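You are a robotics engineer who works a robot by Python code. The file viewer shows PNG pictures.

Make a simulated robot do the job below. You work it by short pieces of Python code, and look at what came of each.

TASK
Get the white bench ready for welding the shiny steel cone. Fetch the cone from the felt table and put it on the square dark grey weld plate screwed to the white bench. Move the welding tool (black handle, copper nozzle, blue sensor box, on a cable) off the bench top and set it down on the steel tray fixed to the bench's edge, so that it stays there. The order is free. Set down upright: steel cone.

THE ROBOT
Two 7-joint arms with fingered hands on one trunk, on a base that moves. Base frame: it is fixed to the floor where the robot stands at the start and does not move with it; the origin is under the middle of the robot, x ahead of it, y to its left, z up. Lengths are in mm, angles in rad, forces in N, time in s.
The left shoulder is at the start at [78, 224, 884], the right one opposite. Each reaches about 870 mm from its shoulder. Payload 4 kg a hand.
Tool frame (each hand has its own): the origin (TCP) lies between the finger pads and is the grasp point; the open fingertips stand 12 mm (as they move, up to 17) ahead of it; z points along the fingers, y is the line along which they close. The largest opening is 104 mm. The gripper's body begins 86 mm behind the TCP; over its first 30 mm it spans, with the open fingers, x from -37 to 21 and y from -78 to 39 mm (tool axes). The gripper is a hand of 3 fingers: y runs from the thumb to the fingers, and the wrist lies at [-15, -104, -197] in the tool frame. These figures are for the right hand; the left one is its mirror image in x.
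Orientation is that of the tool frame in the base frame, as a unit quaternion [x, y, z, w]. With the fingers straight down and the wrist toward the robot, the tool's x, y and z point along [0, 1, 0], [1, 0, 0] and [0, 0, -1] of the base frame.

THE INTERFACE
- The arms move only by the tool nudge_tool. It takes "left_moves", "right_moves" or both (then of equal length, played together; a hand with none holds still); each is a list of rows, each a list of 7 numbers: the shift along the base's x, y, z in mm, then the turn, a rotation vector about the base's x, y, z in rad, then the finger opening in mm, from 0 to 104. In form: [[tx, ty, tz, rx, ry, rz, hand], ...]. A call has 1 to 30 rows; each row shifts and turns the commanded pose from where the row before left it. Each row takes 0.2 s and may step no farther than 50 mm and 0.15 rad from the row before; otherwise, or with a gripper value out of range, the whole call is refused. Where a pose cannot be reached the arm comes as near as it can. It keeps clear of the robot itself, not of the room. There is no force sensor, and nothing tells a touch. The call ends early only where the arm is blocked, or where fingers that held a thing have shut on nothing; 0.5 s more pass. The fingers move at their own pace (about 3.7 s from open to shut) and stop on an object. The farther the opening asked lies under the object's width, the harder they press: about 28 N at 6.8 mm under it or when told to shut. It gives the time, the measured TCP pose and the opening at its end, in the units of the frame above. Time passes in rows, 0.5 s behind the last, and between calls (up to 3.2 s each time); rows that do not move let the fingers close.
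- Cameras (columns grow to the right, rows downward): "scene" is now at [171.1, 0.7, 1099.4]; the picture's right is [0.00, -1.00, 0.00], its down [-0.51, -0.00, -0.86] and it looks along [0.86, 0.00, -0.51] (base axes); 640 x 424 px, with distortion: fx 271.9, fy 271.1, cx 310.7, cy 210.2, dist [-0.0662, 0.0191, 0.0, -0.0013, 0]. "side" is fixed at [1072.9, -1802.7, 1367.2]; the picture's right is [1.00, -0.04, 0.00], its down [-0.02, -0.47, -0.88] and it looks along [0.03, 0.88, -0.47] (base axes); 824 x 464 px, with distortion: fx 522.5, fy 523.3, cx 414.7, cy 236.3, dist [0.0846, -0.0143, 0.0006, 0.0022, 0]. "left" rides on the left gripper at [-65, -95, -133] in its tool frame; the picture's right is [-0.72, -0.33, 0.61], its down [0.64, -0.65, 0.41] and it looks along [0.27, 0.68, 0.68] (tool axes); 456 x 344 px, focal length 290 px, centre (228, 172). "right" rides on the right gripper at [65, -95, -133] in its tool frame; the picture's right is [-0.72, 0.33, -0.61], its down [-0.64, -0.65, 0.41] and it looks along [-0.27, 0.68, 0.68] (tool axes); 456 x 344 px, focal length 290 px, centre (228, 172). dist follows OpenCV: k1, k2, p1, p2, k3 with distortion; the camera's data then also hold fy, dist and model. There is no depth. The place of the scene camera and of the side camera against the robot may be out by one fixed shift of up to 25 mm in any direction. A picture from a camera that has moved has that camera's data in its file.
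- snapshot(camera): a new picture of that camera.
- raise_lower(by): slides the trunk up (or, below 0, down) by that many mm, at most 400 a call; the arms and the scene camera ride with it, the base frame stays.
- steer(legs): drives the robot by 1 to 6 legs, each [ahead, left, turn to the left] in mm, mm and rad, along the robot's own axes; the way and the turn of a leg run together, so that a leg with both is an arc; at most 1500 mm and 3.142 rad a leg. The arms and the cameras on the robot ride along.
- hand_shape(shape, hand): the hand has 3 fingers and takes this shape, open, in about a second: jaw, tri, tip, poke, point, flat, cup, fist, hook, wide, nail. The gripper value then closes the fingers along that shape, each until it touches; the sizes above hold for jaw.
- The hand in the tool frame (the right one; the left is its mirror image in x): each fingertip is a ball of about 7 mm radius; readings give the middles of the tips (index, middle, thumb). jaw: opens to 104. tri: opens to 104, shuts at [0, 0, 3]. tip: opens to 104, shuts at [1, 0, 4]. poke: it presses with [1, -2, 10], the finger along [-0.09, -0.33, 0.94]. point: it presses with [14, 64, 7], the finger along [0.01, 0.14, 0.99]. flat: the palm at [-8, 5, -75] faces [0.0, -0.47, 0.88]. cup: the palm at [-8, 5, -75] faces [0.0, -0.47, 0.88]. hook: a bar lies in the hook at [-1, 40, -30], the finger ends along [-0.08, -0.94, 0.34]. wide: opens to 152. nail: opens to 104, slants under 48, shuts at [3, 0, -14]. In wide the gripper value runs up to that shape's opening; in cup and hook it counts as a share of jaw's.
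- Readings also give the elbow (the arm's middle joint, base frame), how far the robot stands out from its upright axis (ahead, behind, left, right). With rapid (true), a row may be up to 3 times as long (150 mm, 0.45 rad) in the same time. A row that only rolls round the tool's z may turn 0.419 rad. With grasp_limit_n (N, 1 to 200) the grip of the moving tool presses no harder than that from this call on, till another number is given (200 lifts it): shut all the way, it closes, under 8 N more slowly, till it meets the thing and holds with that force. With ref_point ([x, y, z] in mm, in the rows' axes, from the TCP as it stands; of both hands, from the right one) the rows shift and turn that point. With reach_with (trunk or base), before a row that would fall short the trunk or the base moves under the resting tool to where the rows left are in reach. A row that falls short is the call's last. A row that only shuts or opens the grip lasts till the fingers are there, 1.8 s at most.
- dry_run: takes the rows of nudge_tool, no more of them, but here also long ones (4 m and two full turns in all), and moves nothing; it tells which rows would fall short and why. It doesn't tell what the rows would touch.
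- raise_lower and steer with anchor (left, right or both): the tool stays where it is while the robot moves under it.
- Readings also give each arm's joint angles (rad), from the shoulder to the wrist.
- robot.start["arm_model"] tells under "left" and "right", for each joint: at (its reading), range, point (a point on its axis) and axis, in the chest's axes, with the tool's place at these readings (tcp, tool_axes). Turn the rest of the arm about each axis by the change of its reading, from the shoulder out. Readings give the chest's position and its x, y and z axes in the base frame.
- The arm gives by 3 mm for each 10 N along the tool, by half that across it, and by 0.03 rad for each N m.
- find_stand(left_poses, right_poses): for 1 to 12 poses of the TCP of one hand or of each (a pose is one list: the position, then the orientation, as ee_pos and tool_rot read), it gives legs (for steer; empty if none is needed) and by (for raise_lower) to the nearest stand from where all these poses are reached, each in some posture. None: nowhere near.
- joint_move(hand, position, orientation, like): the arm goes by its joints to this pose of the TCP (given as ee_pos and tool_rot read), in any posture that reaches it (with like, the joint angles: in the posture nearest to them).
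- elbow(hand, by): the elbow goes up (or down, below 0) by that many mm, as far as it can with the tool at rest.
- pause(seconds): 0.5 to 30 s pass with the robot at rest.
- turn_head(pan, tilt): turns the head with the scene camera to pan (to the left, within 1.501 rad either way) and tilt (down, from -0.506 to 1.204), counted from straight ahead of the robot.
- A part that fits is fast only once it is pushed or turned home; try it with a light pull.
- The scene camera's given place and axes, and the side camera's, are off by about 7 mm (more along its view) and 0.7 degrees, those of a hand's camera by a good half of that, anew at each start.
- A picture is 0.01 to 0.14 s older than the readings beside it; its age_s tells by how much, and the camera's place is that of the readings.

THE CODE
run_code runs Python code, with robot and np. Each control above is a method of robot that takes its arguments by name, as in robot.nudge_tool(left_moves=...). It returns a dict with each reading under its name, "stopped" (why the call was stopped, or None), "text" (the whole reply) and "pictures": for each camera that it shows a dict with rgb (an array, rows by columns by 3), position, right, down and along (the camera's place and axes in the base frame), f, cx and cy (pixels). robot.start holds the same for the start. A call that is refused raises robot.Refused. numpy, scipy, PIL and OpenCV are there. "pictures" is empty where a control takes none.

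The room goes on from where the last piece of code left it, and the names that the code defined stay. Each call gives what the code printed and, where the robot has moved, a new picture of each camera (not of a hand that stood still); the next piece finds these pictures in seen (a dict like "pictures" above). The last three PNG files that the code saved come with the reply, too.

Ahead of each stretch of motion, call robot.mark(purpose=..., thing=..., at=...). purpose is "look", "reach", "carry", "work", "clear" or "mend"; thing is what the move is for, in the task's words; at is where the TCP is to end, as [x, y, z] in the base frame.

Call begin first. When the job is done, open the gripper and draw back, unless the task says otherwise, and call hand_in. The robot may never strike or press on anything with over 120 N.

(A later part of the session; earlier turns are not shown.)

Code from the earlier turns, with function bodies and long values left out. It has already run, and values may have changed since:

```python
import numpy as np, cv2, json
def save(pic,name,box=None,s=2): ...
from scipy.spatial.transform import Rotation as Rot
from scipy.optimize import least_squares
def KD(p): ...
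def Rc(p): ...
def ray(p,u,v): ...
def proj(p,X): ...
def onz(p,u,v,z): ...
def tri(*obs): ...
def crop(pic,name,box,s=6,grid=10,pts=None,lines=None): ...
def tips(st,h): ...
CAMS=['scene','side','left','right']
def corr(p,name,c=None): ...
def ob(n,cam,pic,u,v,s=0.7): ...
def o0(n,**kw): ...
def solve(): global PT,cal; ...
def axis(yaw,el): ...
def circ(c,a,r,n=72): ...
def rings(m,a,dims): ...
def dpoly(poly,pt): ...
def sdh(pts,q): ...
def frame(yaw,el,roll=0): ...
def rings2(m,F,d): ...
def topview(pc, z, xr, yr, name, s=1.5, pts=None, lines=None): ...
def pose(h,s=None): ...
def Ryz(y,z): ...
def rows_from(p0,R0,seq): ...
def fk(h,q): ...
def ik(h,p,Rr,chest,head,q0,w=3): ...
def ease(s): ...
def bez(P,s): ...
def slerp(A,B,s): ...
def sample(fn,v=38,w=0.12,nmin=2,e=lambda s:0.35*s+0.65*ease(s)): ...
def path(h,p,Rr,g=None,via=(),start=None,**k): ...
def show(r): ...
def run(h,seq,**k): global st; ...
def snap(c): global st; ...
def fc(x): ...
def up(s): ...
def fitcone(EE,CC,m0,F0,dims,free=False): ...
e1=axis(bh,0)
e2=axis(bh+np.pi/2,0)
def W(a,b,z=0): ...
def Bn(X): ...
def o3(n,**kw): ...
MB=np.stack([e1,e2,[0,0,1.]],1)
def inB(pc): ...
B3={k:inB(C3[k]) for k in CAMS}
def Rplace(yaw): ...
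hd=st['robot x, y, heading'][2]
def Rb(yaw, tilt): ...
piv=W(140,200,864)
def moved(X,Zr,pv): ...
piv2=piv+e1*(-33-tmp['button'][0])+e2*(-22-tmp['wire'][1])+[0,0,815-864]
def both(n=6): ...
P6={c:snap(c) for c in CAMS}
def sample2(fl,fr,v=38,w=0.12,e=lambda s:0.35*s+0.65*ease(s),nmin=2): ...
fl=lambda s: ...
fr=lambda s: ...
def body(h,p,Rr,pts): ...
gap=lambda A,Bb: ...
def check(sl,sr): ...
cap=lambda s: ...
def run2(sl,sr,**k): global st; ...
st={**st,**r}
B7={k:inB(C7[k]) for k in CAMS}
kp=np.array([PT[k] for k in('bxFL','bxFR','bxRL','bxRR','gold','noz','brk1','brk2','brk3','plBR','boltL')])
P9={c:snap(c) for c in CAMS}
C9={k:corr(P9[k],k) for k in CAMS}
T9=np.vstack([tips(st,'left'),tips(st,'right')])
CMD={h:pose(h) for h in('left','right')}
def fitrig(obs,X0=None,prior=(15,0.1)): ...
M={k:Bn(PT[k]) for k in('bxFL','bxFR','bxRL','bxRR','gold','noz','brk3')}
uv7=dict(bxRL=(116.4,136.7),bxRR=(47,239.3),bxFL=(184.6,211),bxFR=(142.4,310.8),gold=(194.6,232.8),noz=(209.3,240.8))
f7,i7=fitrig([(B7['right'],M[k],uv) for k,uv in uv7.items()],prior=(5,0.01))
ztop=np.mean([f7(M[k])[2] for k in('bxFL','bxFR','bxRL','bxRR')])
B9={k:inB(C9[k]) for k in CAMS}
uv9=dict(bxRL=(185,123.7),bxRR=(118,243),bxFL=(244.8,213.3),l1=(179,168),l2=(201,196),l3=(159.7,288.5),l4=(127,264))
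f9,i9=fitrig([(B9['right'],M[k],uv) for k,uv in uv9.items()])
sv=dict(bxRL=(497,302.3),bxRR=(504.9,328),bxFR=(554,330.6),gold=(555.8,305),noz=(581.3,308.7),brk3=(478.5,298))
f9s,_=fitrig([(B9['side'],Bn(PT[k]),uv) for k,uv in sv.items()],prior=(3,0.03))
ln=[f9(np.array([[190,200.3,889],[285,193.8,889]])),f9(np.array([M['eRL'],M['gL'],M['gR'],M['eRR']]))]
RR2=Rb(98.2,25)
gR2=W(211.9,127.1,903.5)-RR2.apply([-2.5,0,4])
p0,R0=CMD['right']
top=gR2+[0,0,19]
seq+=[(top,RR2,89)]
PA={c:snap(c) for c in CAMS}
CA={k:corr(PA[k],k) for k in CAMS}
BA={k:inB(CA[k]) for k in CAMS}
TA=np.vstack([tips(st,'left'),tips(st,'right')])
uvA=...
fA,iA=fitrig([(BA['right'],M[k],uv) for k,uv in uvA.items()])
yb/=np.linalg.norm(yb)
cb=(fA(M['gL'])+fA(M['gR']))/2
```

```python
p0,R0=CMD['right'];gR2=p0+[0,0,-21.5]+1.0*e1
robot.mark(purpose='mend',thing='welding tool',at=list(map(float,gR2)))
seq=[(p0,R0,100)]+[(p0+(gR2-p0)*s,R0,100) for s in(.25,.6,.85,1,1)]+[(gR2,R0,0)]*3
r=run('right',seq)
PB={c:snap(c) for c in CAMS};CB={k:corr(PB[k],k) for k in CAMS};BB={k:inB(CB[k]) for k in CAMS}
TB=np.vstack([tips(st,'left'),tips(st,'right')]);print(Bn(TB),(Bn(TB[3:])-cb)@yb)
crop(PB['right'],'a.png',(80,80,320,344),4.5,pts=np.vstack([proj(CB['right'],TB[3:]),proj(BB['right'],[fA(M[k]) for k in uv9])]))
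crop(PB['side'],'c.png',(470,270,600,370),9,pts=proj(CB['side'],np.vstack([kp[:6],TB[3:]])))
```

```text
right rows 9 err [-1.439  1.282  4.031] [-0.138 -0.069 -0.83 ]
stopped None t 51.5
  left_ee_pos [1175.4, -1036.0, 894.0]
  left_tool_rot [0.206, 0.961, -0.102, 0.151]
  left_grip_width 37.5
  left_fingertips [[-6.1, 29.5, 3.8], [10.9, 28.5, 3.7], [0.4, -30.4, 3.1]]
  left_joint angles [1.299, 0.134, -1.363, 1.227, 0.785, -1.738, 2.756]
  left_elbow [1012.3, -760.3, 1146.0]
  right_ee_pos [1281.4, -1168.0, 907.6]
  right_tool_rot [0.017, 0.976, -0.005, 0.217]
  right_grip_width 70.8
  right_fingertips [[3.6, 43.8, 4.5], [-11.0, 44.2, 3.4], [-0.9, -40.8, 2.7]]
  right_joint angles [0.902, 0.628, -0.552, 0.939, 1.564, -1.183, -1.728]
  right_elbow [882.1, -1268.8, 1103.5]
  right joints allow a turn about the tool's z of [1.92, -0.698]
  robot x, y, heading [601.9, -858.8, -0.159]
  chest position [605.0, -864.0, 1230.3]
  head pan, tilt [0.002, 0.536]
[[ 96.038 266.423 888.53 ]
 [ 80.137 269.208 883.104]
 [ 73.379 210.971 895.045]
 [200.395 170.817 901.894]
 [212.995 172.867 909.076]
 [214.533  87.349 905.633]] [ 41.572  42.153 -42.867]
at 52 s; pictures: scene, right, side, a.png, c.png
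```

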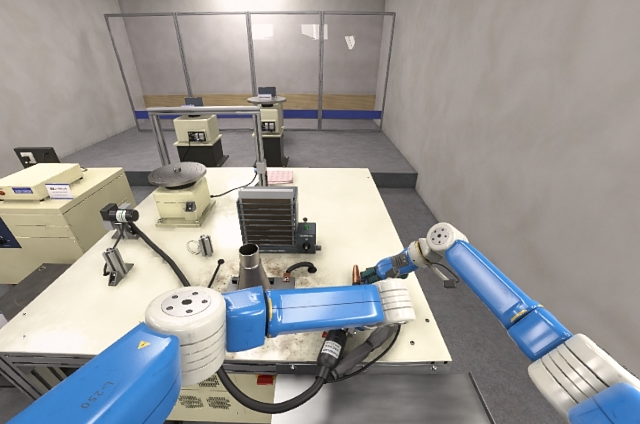

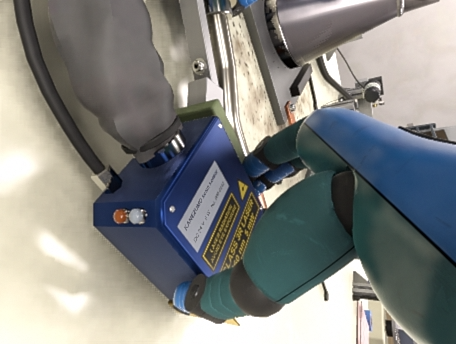

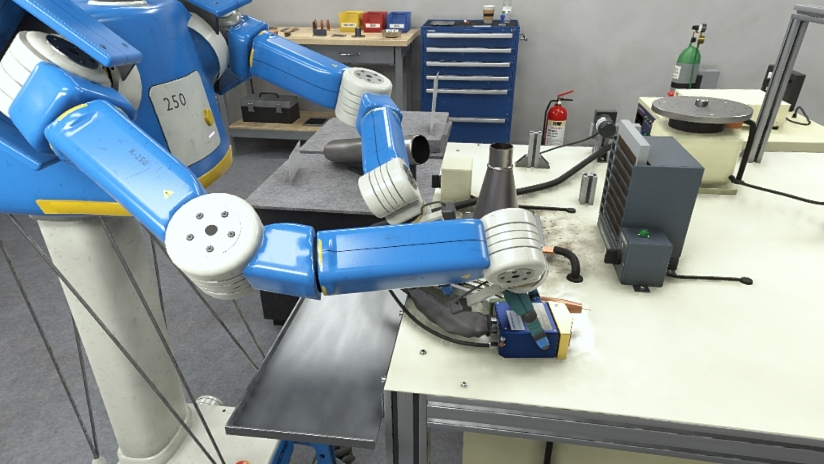

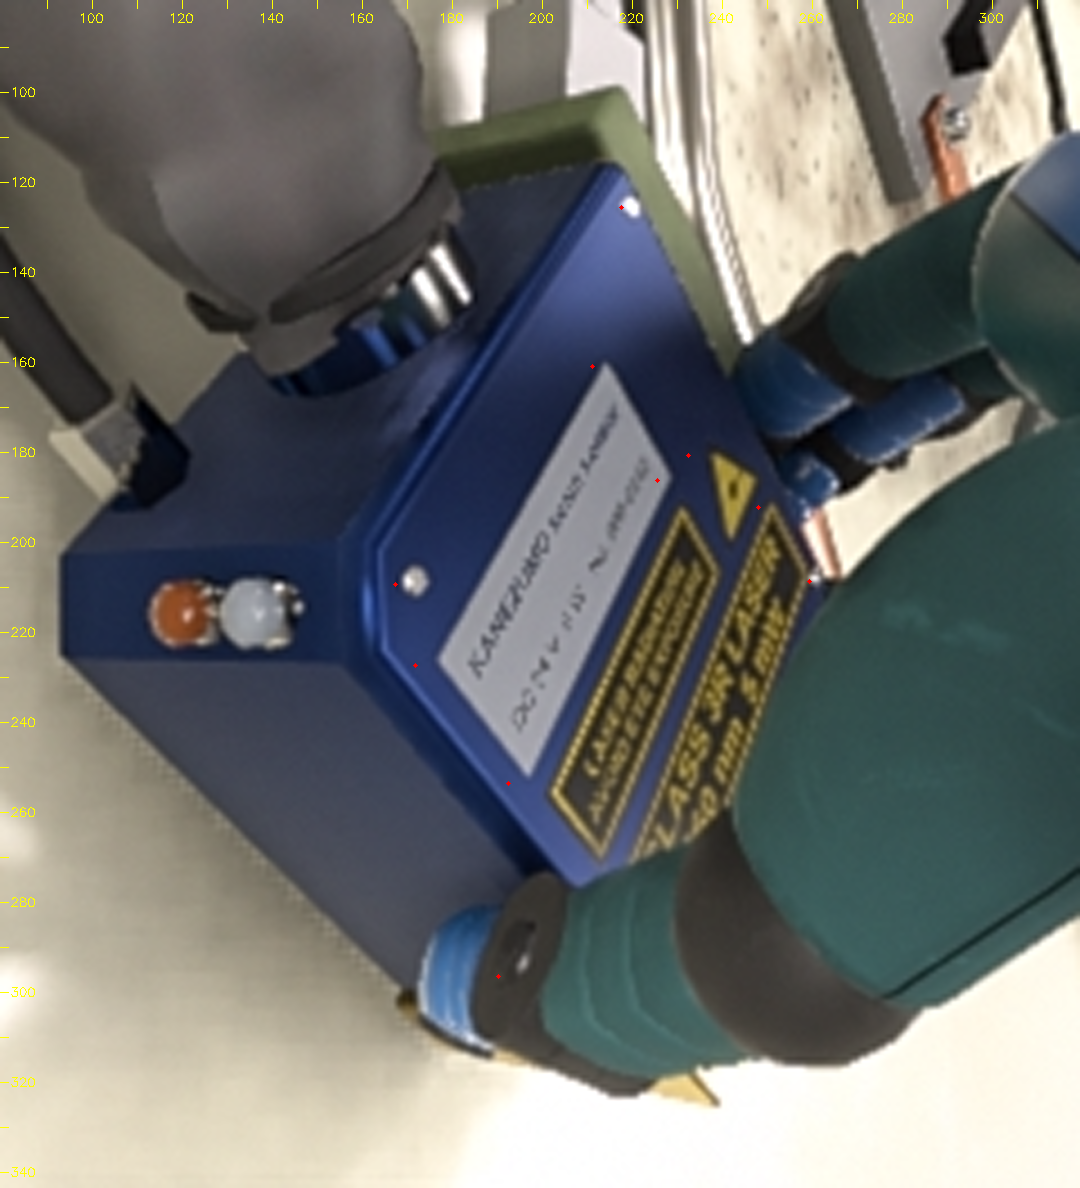

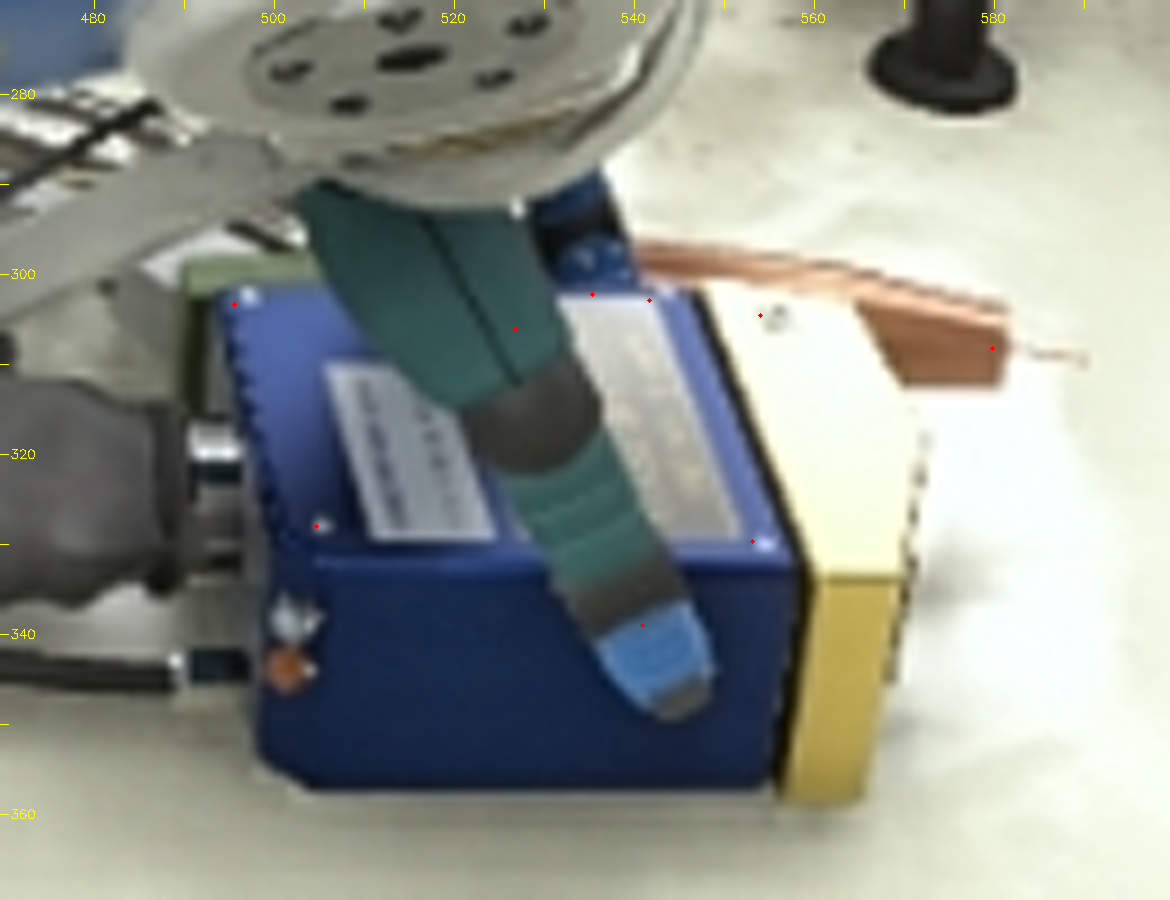

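```python
# commanded poses with the torch level and 20 mm up
H0={'left':(CMD['left'][0]+[0,0,14],CMD['left'][1]),'right':(CMD['right'][0]+[0,0,24],CMD['right'][1])}
pivA=piv+1.5*e1+0.5*e2;dyA=np.radians(-66.7)
def carry(h,s,dz=0):
    Zs=Rot.from_euler('z',dyA*s);pv=pivA+(piv2-pivA)*s;pv[2]=pivA[2]+dz
    return Zs.apply(H0[h][0]-pivA)+pv,Zs*H0[h][1],0
ss=[0.01,.04,.09,.15,.22,.29,.35,.39,.40]
SQ={h:[(CMD[h][0]+[0,0,z],CMD[h][1],0) for z in zz]+[carry(h,s) for s in ss] for h,zz in(('left',(0,1,6,11)),('right',(4,10,16,21)))}
rest={h:[carry(h,s) for s in np.linspace(.5,1,6)]+[carry(h,1,-69)] for h in SQ}
print(robot.dry_run(**{h+'_moves':rows_from(*CMD[h],SQ[h]+rest[h]) for h in SQ})['text'])
check(SQ['left'][::3]+rest['left'],SQ['right'][::3]+rest['right'])
robot.mark(purpose='carry',thing='welding tool',at=list(map(float,rest['right'][-1][0])))
r=run2(SQ['left'],SQ['right'])
```

```text
right hand would fall short: row 19, 20 (row 19: joint 4 at its end (1 is at the shoulder); short by 30.0 mm and 0.105 rad; another posture of the arm reaches the last pose; with reach_with the robot looks for a place from which the rows are in reach)
left fingertips at the last pose, as now bent (base frame): [[1039.0, -1060.0, 839.0], [1038.0, -1044.0, 833.0], [980.0, -1051.0, 845.0]]
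right fingertips at the last pose, as now bent (base frame): [[974.0, -1184.0, 852.0], [979.0, -1196.0, 859.0], [896.0, -1219.0, 856.0]]
[[ 68.  65.  65.  65.  65.  65.  65.  65.  65.  65.  65.  65.]
 [102. 104. 110. 126. 137. 148. 161. 175. 191. 208. 225. 219.]
 [  0.   0.   0.   0.   0.   0.   0.   0.   0.   0.   0.   0.]
 [  0.   0.   0.   0.   0.   0.   0.   0.   0.   0.  19.   0.]]
[ 1.211  0.372 -1.639  1.847  0.507 -1.255  2.24 ] [-0.4    0.671 -0.165  2.43   0.223 -1.13  -0.156] [-125.833  568.791 1134.968] [-539.319  -97.793  992.26 ]
left err [-1.646  1.071  3.1  ] [-0.201 -0.175  0.045] tips [[37.1, 248.6, 906.9], [24.8, 259.2, 901.8], [-9.1, 210.8, 912.5]]
right err [-1.942  0.253  0.331] [ 0.127 -0.409 -0.413] tips [[88.0, 117.1, 922.5], [99.7, 113.4, 930.4], [62.1, 36.4, 924.4]]
stopped None t 54.6
  left_ee_pos [1106.7, -1032.2, 912.6]
  left_tool_rot [0.423, 0.888, -0.133, 0.126]
  left_grip_width 37.3
  left_fingertips [[-6.1, 28.4, 4.4], [10.9, 28.5, 3.7], [2.3, -30.9, 3.6]]
  left_joint angles [1.286, 0.333, -1.428, 1.709, 0.723, -1.67, 2.597]
  left_elbow [1029.0, -696.8, 1157.5]
  right_ee_pos [1142.3, -1198.1, 927.9]
  right_tool_rot [0.239, 0.946, -0.051, 0.213]
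  right_grip_width 68.9
  right_fingertips [[3.6, 43.8, 4.5], [-10.9, 44.2, 2.6], [1.1, -40.9, 3.1]]
  right_joint angles [0.426, 1.026, -0.459, 1.859, 1.204, -0.935, -0.798]
  right_elbow [724.1, -1371.8, 1086.3]
  left joints allow a turn about the tool's z of [6.283, -0.873]
  right joints allow a turn about the tool's z of [1.92, -2.967]
  robot x, y, heading [601.8, -858.8, -0.159]
  chest position [605.4, -864.8, 1230.6]
  head pan, tilt [0.002, 0.536]
at 55 s; pictures: scene, right, left, side
```

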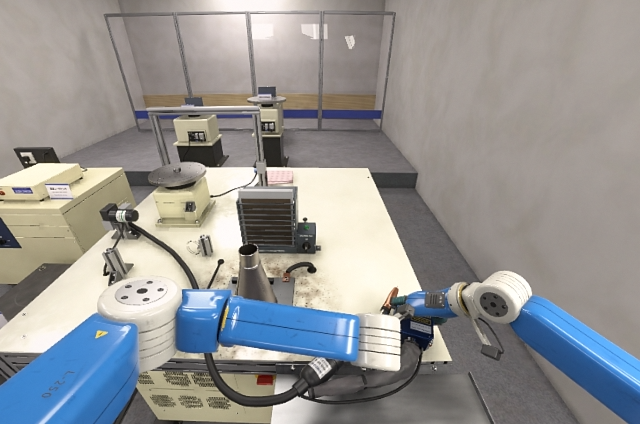

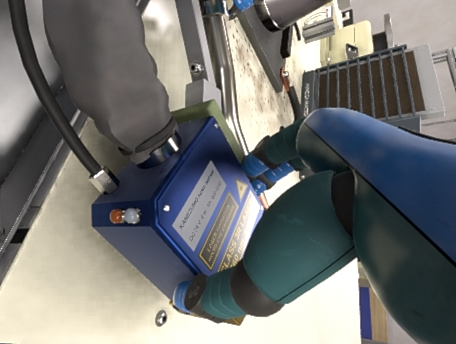

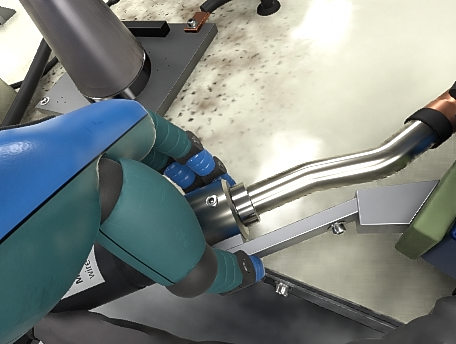

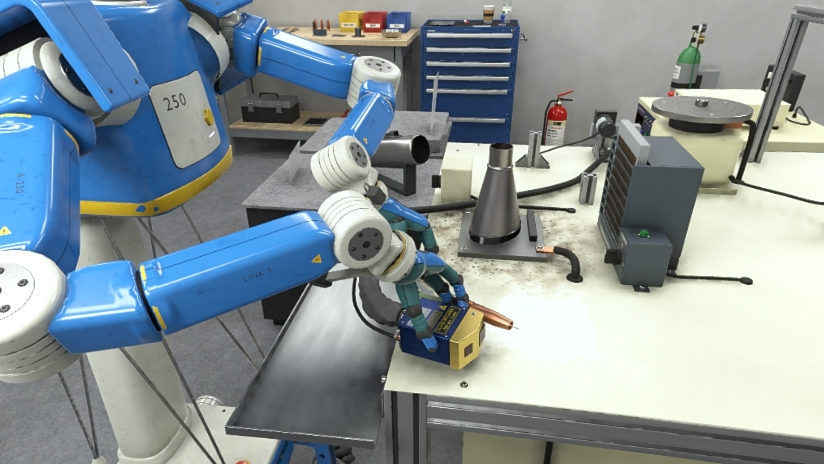

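```python
PC={c:snap(c) for c in CAMS};CC={k:corr(PC[k],k) for k in CAMS};BC={k:inB(CC[k]) for k in CAMS}
def blend(a,b):
    q=dict(a);q['rgb']=(np.asarray(a['rgb']).astype(float)*.65+np.asarray(b['rgb'])*.35).astype('uint8');return q
crop(blend(PC['scene'],P6['scene']),'a.png',(80,190,340,424),5)
crop(blend(PC['side'],P6['side']),'b.png',(400,100,660,280),5)
chest=np.array(st['chest position'])
for back in(60,90,120):
    for h in('left','right'):
        q=np.array(st[h+'_joint angles'])
        for s,dz in((.7,0),(1,0),(1,-69)):
            p_,R_,_=carry(h,s,dz);q,e,pts=ik(h,p_,R_,chest-back*axis(hd,0),hd,q,w=8)
            if s==1: print(back,h,dz,q,round(e,1),Bn(pts[3]))
```

```text
60 left 0 [ 1.32   0.45  -1.508  1.817  0.701 -1.228  2.079] 0.1 [-170.938  578.521 1178.486]
60 left -69 [ 1.216  0.388 -1.584  1.699  0.574 -1.141  2.1  ] 0.1 [-181.505  569.923 1137.828]
60 right 0 [-0.079  0.912 -0.198  2.43   0.426 -1.31   0.062] 0.3 [-491.575 -158.885 1029.532]
60 right -69 [-0.154  0.844 -0.302  2.301  0.271 -1.134  0.044] 0.1 [-515.878 -142.572 1011.236]
90 left 0 [ 1.323  0.445 -1.49   1.721  0.735 -1.171  2.001] 0.1 [-200.498  576.367 1179.288]
90 left -69 [ 1.22   0.379 -1.559  1.602  0.614 -1.081  2.022] 0.1 [-210.748  566.508 1139.016]
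90 right 0 [ 0.022  0.915 -0.24   2.343  0.452 -1.302  0.063] 0.3 [-492.891 -158.048 1031.33 ]
90 right -69 [-0.053  0.848 -0.335  2.221  0.305 -1.133  0.049] 0.1 [-515.695 -142.861 1011.29 ]
120 left 0 [ 1.325  0.431 -1.472  1.616  0.772 -1.117  1.918] 0.1 [-229.957  571.592 1179.194]
120 left -69 [ 1.225  0.362 -1.535  1.494  0.66  -1.024  1.938] 0.1 [-240.048  560.391 1139.506]
120 right 0 [ 0.116  0.909 -0.28   2.251  0.474 -1.289  0.054] 0.3 [-496.273 -154.695 1033.241]
120 right -69 [ 0.043  0.843 -0.366  2.134  0.337 -1.126  0.043] 0.1 [-517.491 -140.412 1011.943]
at 55 s; pictures: a.png, b.png
```

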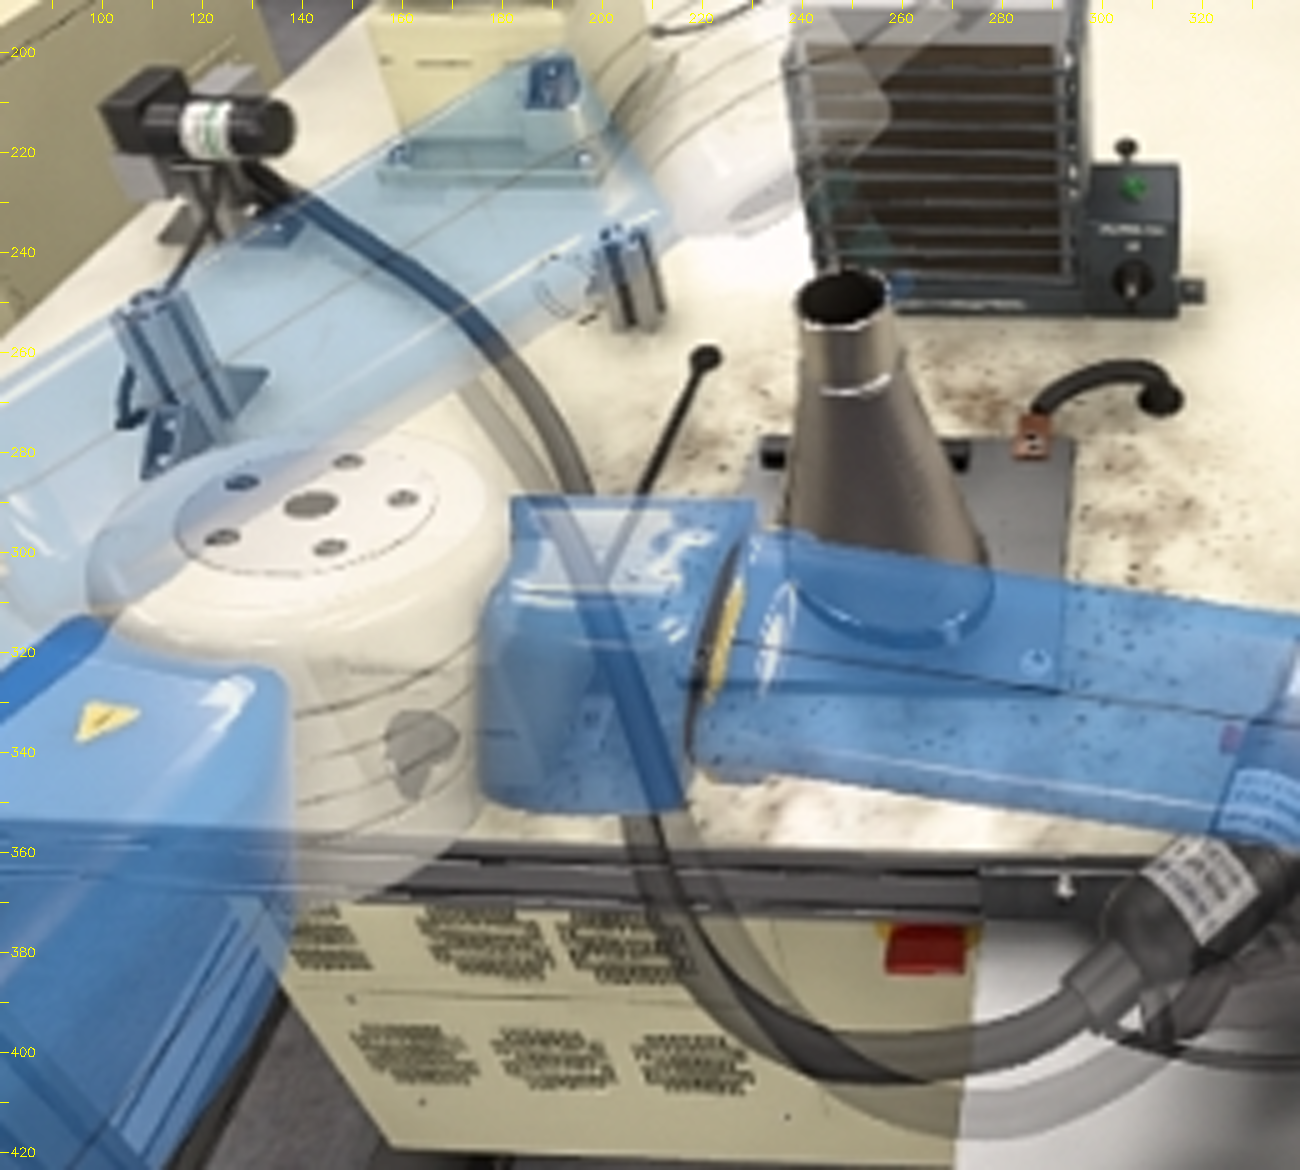

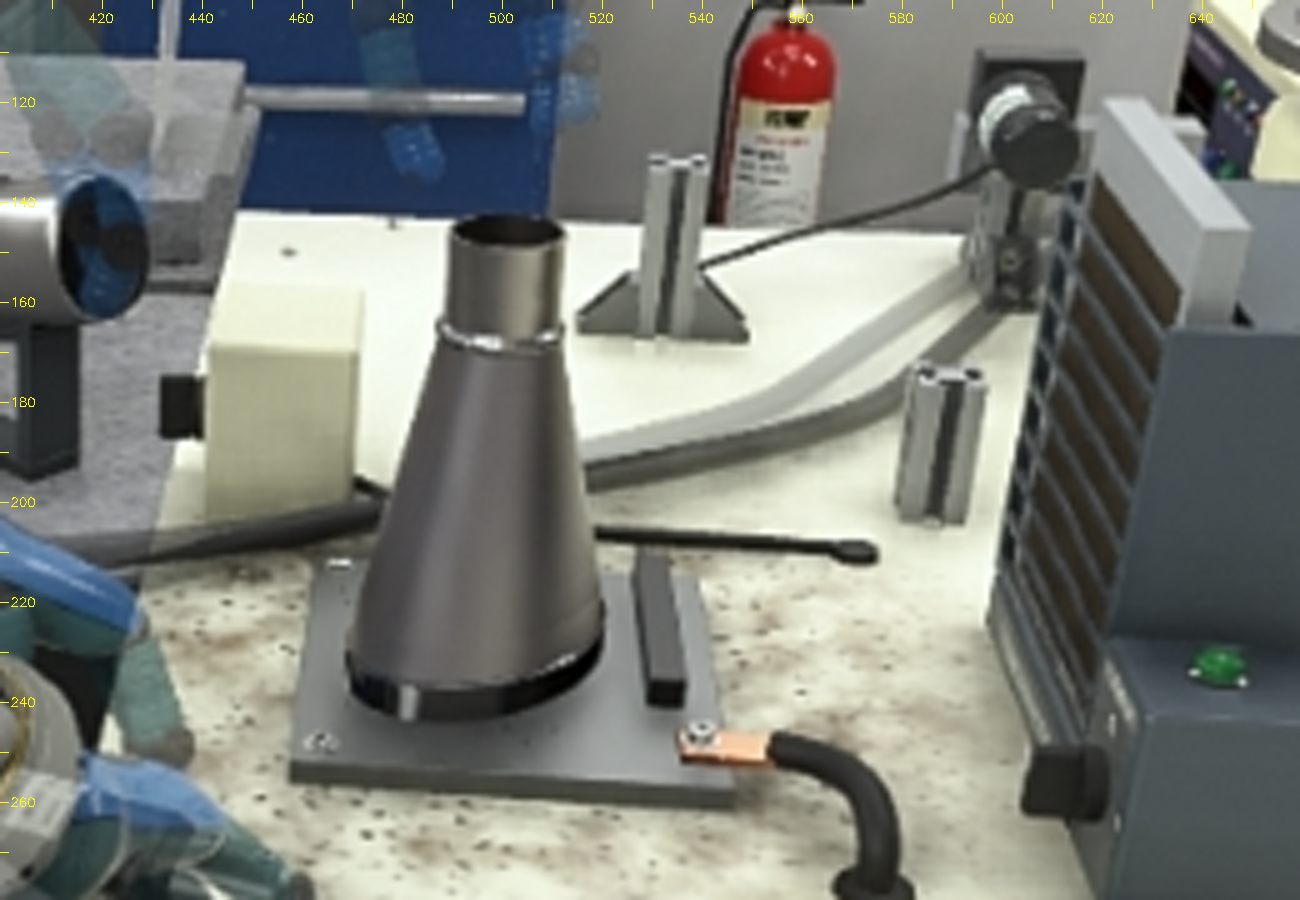

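```python
robot.mark(purpose='carry',thing='welding tool',at=list(map(float,carry('right',1,-69)[0])))
b0=np.array(st['robot x, y, heading'])
r=robot.steer(legs=[[-90,0,0]]);st={**st,**r};b1=np.array(st['robot x, y, heading']);print(r['stopped'],b0,b1,st['left_grip_width'],st['right_grip_width'])
Zb=Rot.from_euler('z',b1[2]-b0[2])
for h in CMD:
    CMD[h]=(Zb.apply(CMD[h][0]-[b0[0],b0[1],0])+[b1[0],b1[1],0],Zb*CMD[h][1]);print(h,MB.T@(pose(h)[0]-CMD[h][0]))
def rigid_to(goalR,ss):
    # both hands as one body, the right hand ending at goalR
    dR=goalR[1]*CMD['right'][1].inv();c0=(CMD['left'][0]+CMD['right'][0])/2
    c1=goalR[0]+dR.apply(c0-CMD['right'][0])
    return {h:[(Rot.from_rotvec(dR.as_rotvec()*s).apply(CMD[h][0]-c0)+c0+(c1-c0)*s,Rot.from_rotvec(dR.as_rotvec()*s)*CMD[h][1],0) for s in ss] for h in CMD}
SQ=rigid_to(carry('right',1),[.3*s+.7*ease(s) for s in np.linspace(0,1,13)[1:]])
d=robot.dry_run(**{h+'_moves':rows_from(*CMD[h],SQ[h]+[(SQ[h][-1][0]-[0,0,70],SQ[h][-1][1],0)]) for h in SQ})['text'];print(d)
if 'every row' in d and not r['stopped'] and st['right_grip_width']>60 and st['left_grip_width']>30:
    r=run2(SQ['left'],SQ['right'])
```

```text
None [ 601.8   -858.8     -0.159] [ 512.3   -846.9     -0.155] 38.5 68.1
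left [5.404 5.049 1.7  ]
right [-2.772  1.258 -0.669]
every row is in reach
left fingertips at the last pose, as now bent (base frame): [[1045.0, -1059.0, 839.0], [1044.0, -1042.0, 833.0], [987.0, -1046.0, 844.0]]
right fingertips at the last pose, as now bent (base frame): [[972.0, -1185.0, 852.0], [977.0, -1197.0, 859.0], [893.0, -1215.0, 854.0]]
left err [-1.474  3.48   2.9  ] [-0.234 -0.09   0.607] tips [[-51.6, 196.0, 907.4], [-53.0, 212.3, 901.7], [-109.5, 197.4, 912.9]]
right err [-2.71   1.182  1.831] [ 0.217 -1.087 -1.163] tips [[-93.5, 64.0, 923.3], [-86.5, 51.8, 931.7], [-163.6, 15.4, 926.4]]
stopped None t 59.3
  left_ee_pos [1012.6, -1049.9, 912.4]
  left_tool_rot [0.698, 0.693, -0.167, 0.074]
  left_grip_width 36.2
  left_fingertips [[-6.5, 25.2, 4.2], [10.7, 26.7, 4.0], [2.7, -32.3, 2.9]]
  left_joint angles [1.325, 0.457, -1.482, 1.742, 0.726, -1.18, 2.014]
  left_elbow [948.5, -652.4, 1183.1]
  right_ee_pos [932.4, -1201.6, 929.4]
  right_tool_rot [0.555, 0.803, -0.116, 0.185]
  right_grip_width 66.5
  right_fingertips [[6.3, 46.1, 4.7], [-9.9, 46.1, 3.1], [-1.6, -38.9, 3.3]]
  right_joint angles [0.037, 0.998, -0.284, 2.367, 0.435, -1.269, 0.173]
  right_elbow [539.0, -1347.2, 1051.0]
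  left joints allow a turn about the tool's z of [3.142, -2.094]
  right joints allow a turn about the tool's z of [1.92, -3.142]
  robot x, y, heading [512.3, -847.0, -0.155]
  chest position [514.9, -850.7, 1231.5]
  head pan, tilt [0.002, 0.536]
at 59 s; pictures: scene, right, left, side
```

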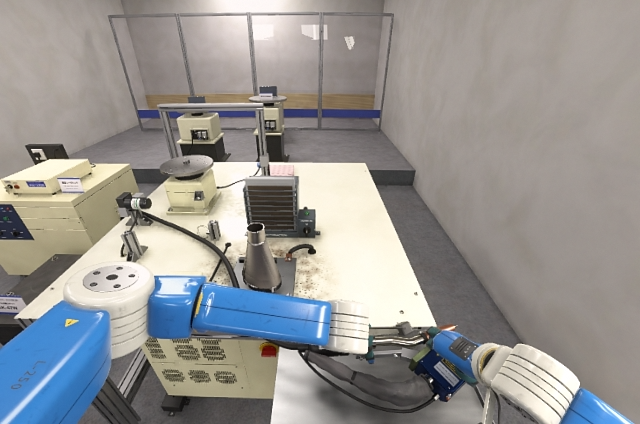

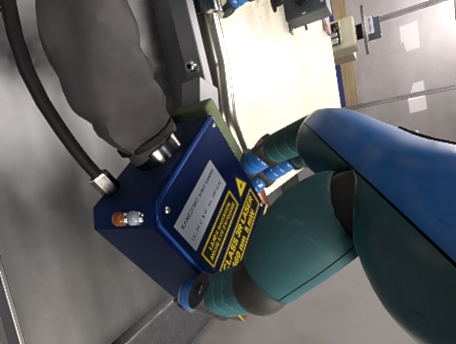

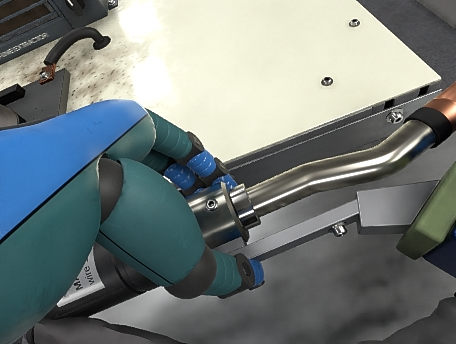

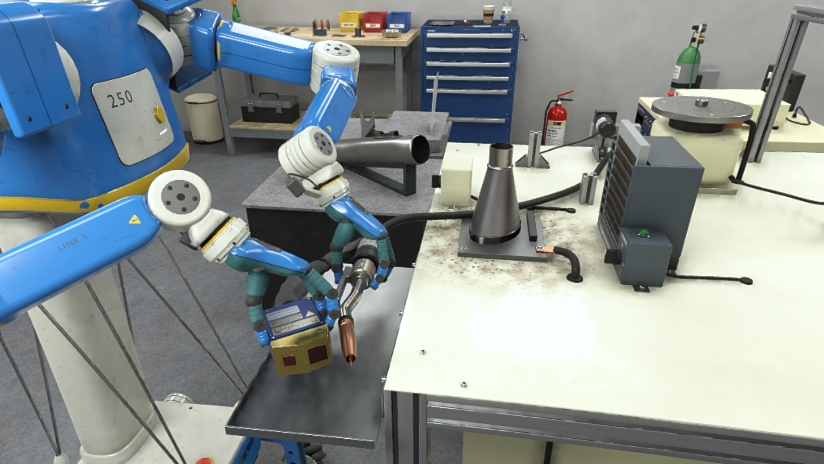

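```python
PD={c:snap(c) for c in CAMS};CD={k:corr(PD[k],k) for k in CAMS};BD={k:inB(CD[k]) for k in CAMS}
crop(PD['side'],'a.png',(220,200,450,450),5)
crop(PD['scene'],'b.png',(270,290,520,424),6)
crop(PD['side'],'c.png',(380,130,640,280),6)
```

```text
at 59 s; pictures: a.png, b.png, c.png
```

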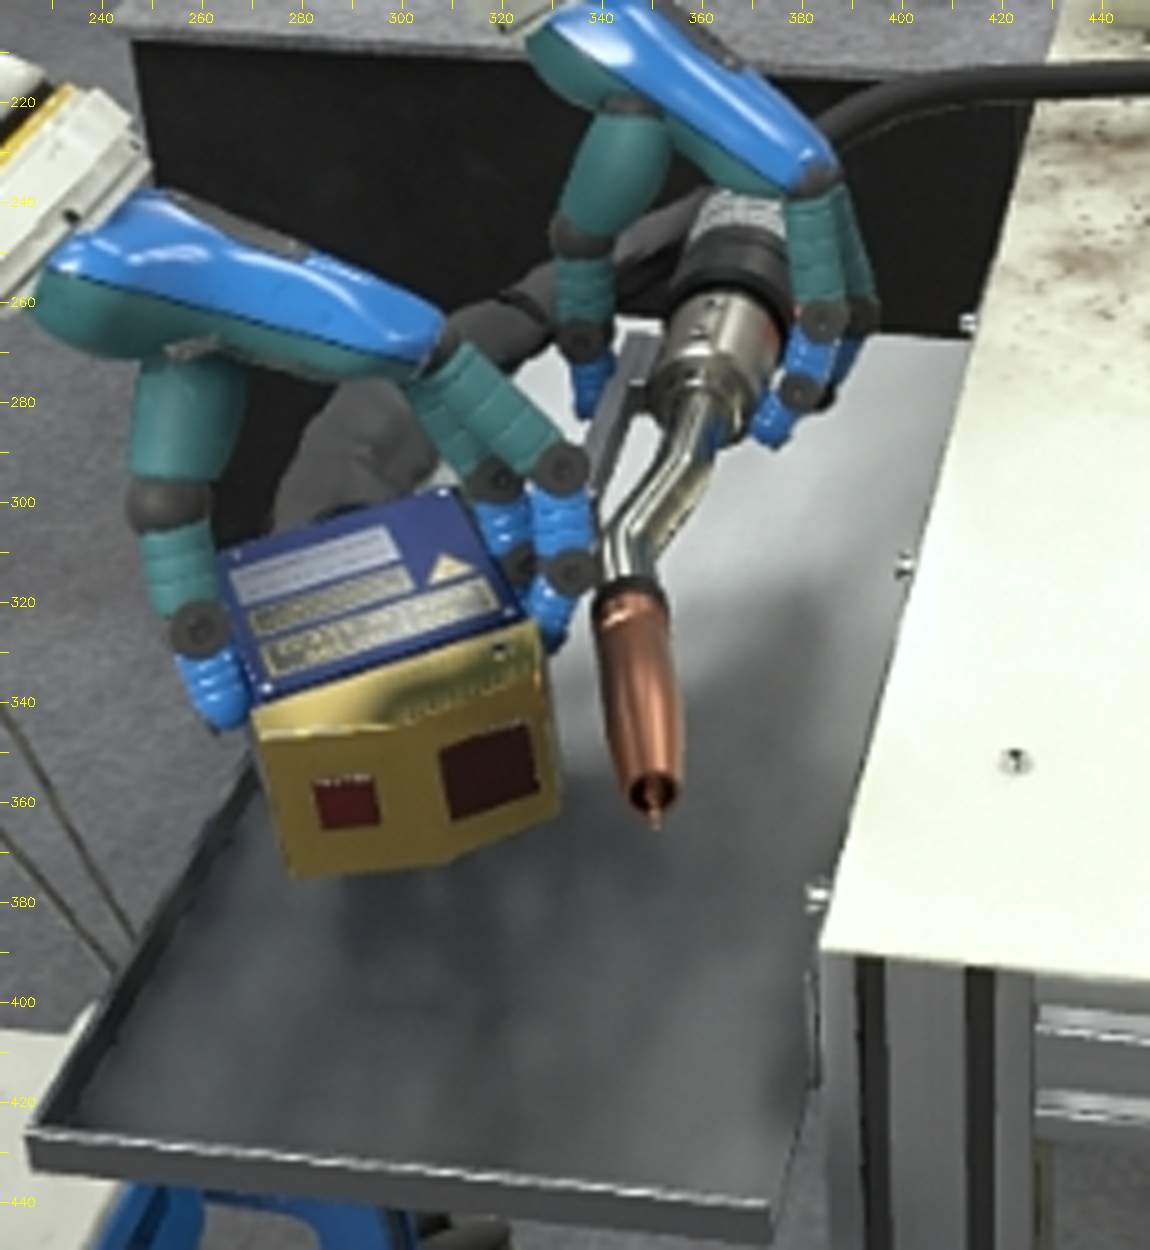

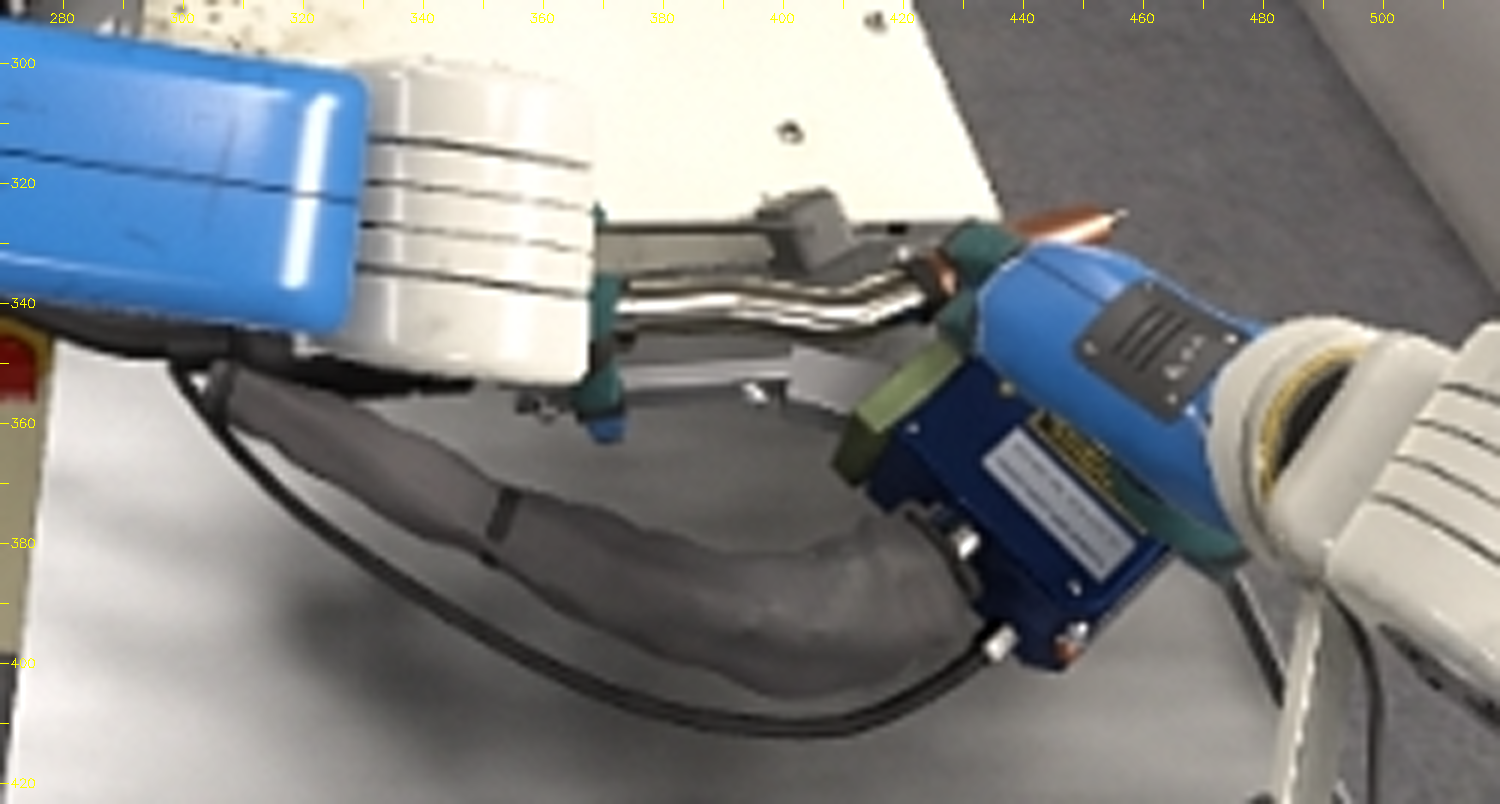

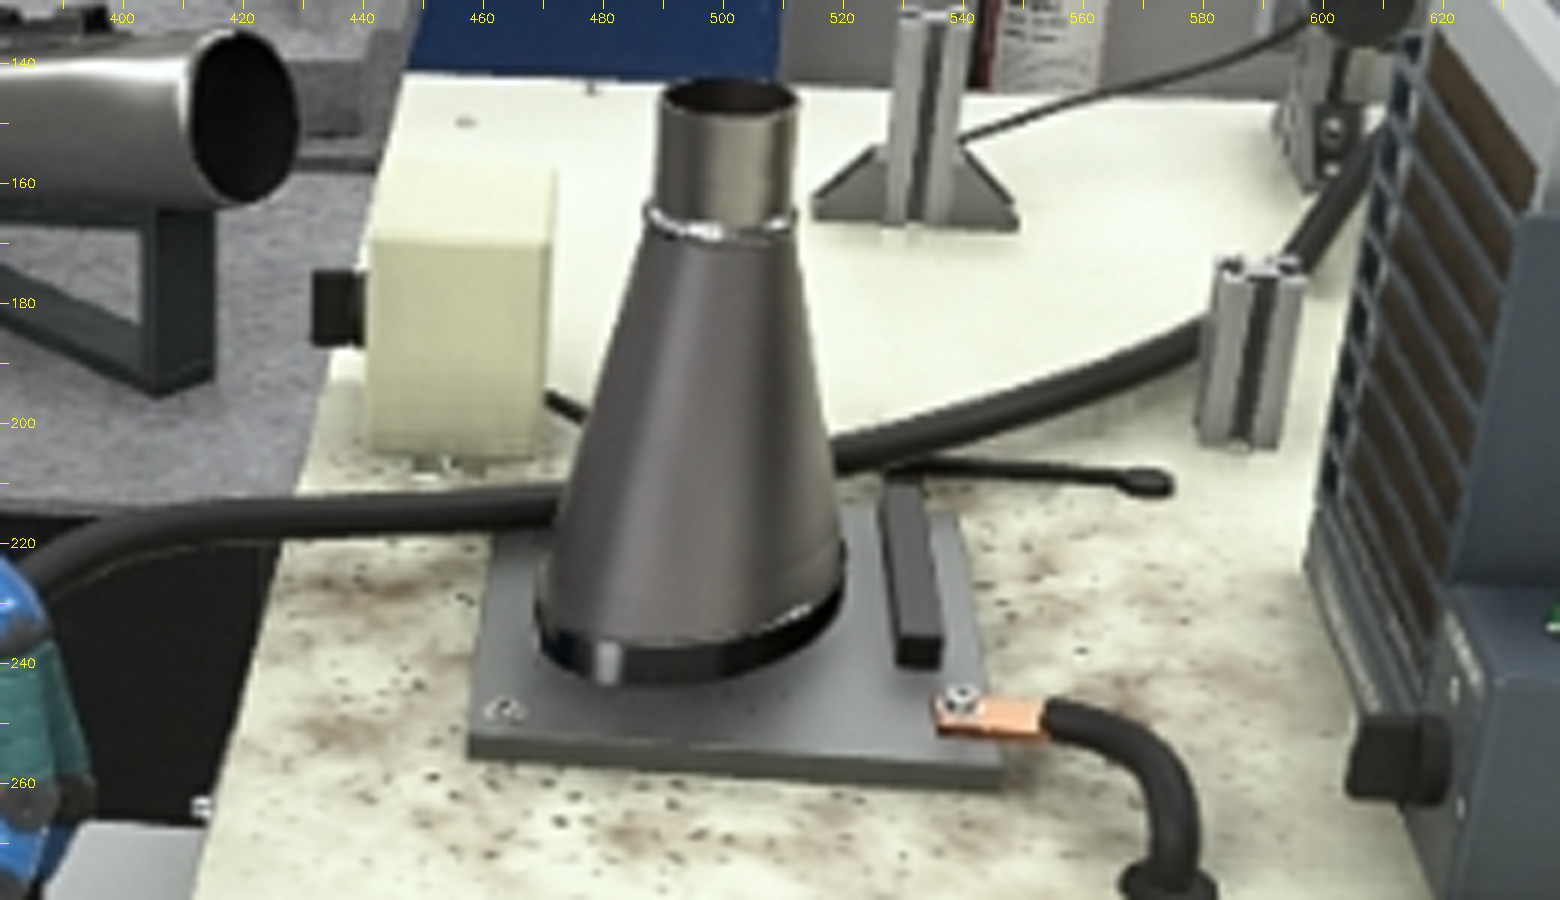

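```python
sD,dD=BD['scene'],BD['side']
print('check',proj(sD,Bn(PT['scr1'])),proj(sD,Bn(PT['scr2'])),proj(sD,Bn(PT['bR'])))
Mo={k:Bn(PT[k]) for k in('bxFL','bxFR','bxRL','bxRR','gold','noz','brk1','brk2','brk3')}
oo=[(dD,Mo[k],uv) for k,uv in dict(bxRL=(308.3,298),bxRR=(267,310.3),bxFL=(321.8,320.6),bxFR=(273,337),gold=(319.6,330),noz=(350.3,358.3)).items()]
oo+=[(sD,Mo[k],uv) for k,uv in dict(bxRL=(421.6,360.7),bxRR=(448.6,387.2),noz=(454.7,325.7),brk3=(395.5,355),brk1=(359,357.5)).items()]
fD,iD=fitrig(oo,prior=(300,3))
keys={'button':(43,298,890),'noz':(286,200,889),'nozmid':(255,206,889),'wire':(298,192,889),'bcRR':(165,84,864),'bcFR':(253,98,864),'bcFL':(240,176,864),'bcRL':(140,168,864),'bfront':(256,136,864),'hF':(48,260,866),'hR':(-28,286,866),'boot':(-55,297,889),'thin':(60,112,882),'sleeve':(80,112,889)}
KP={k:fD(np.array(v,float)) for k,v in keys.items()}
for k,v in KP.items(): print(k,v)
crop(PD['scene'],'a.png',(130,190,330,360),6)
crop(PD['left'],'b.png',(0,0,200,160),6)
for u,v in((390,221),(400,217.5),(420,215.5),(445,215),(470,213.5),(522,204.5),(550,196.5),(578,186.5)): print((u,v),[onz(dD,u,v,z)[:2].round() for z in(875,890,905)])
```

```text
check [[401.415 311.357]] [[415.582 293.194]] [[436.674 326.19 ]]
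rig [-299.175  -88.62    24.898] [  1.566  -4.928 -67.162] res 0.6003228611416604
button [-36.429 256.243 916.584]
noz [-32.809  -5.694 922.03 ]
nozmid [-39.237  25.194 920.777]
wire [-35.539 -19.855 922.139]
bcRR [-184.005   60.161  882.983]
bcFR [-137.234  -15.476  888.598]
bcFL [-70.546  26.782 893.079]
bcRL [-116.425  115.803  887.222]
bfront [-101.149   -3.487  891.278]
hF [-67.468 236.323 890.417]
hR [-72.849 316.433 888.094]
boot [-75.021 346.116 910.302]
thin [-200.192  168.186  897.182]
sleeve [-193.059  149.924  905.222]
(390, 221) [array([-74., 496.]), array([-69., 466.]), array([-63., 436.])]
(400, 217.5) [array([-55., 517.]), array([-50., 486.]), array([-45., 455.])]
(420, 215.5) [array([-12., 533.]), array([ -8., 501.]), array([ -4., 470.])]
(445, 215) [array([ 44., 542.]), array([ 46., 511.]), array([ 48., 479.])]
(470, 213.5) [array([100., 557.]), array([100., 525.]), array([100., 493.])]
(522, 204.5) [array([218., 622.]), array([215., 588.]), array([212., 554.])]
(550, 196.5) [array([287., 677.]), array([282., 642.]), array([277., 606.])]
(578, 186.5) [array([362., 749.]), array([354., 712.]), array([347., 674.])]
at 59 s; pictures: a.png, b.png
```

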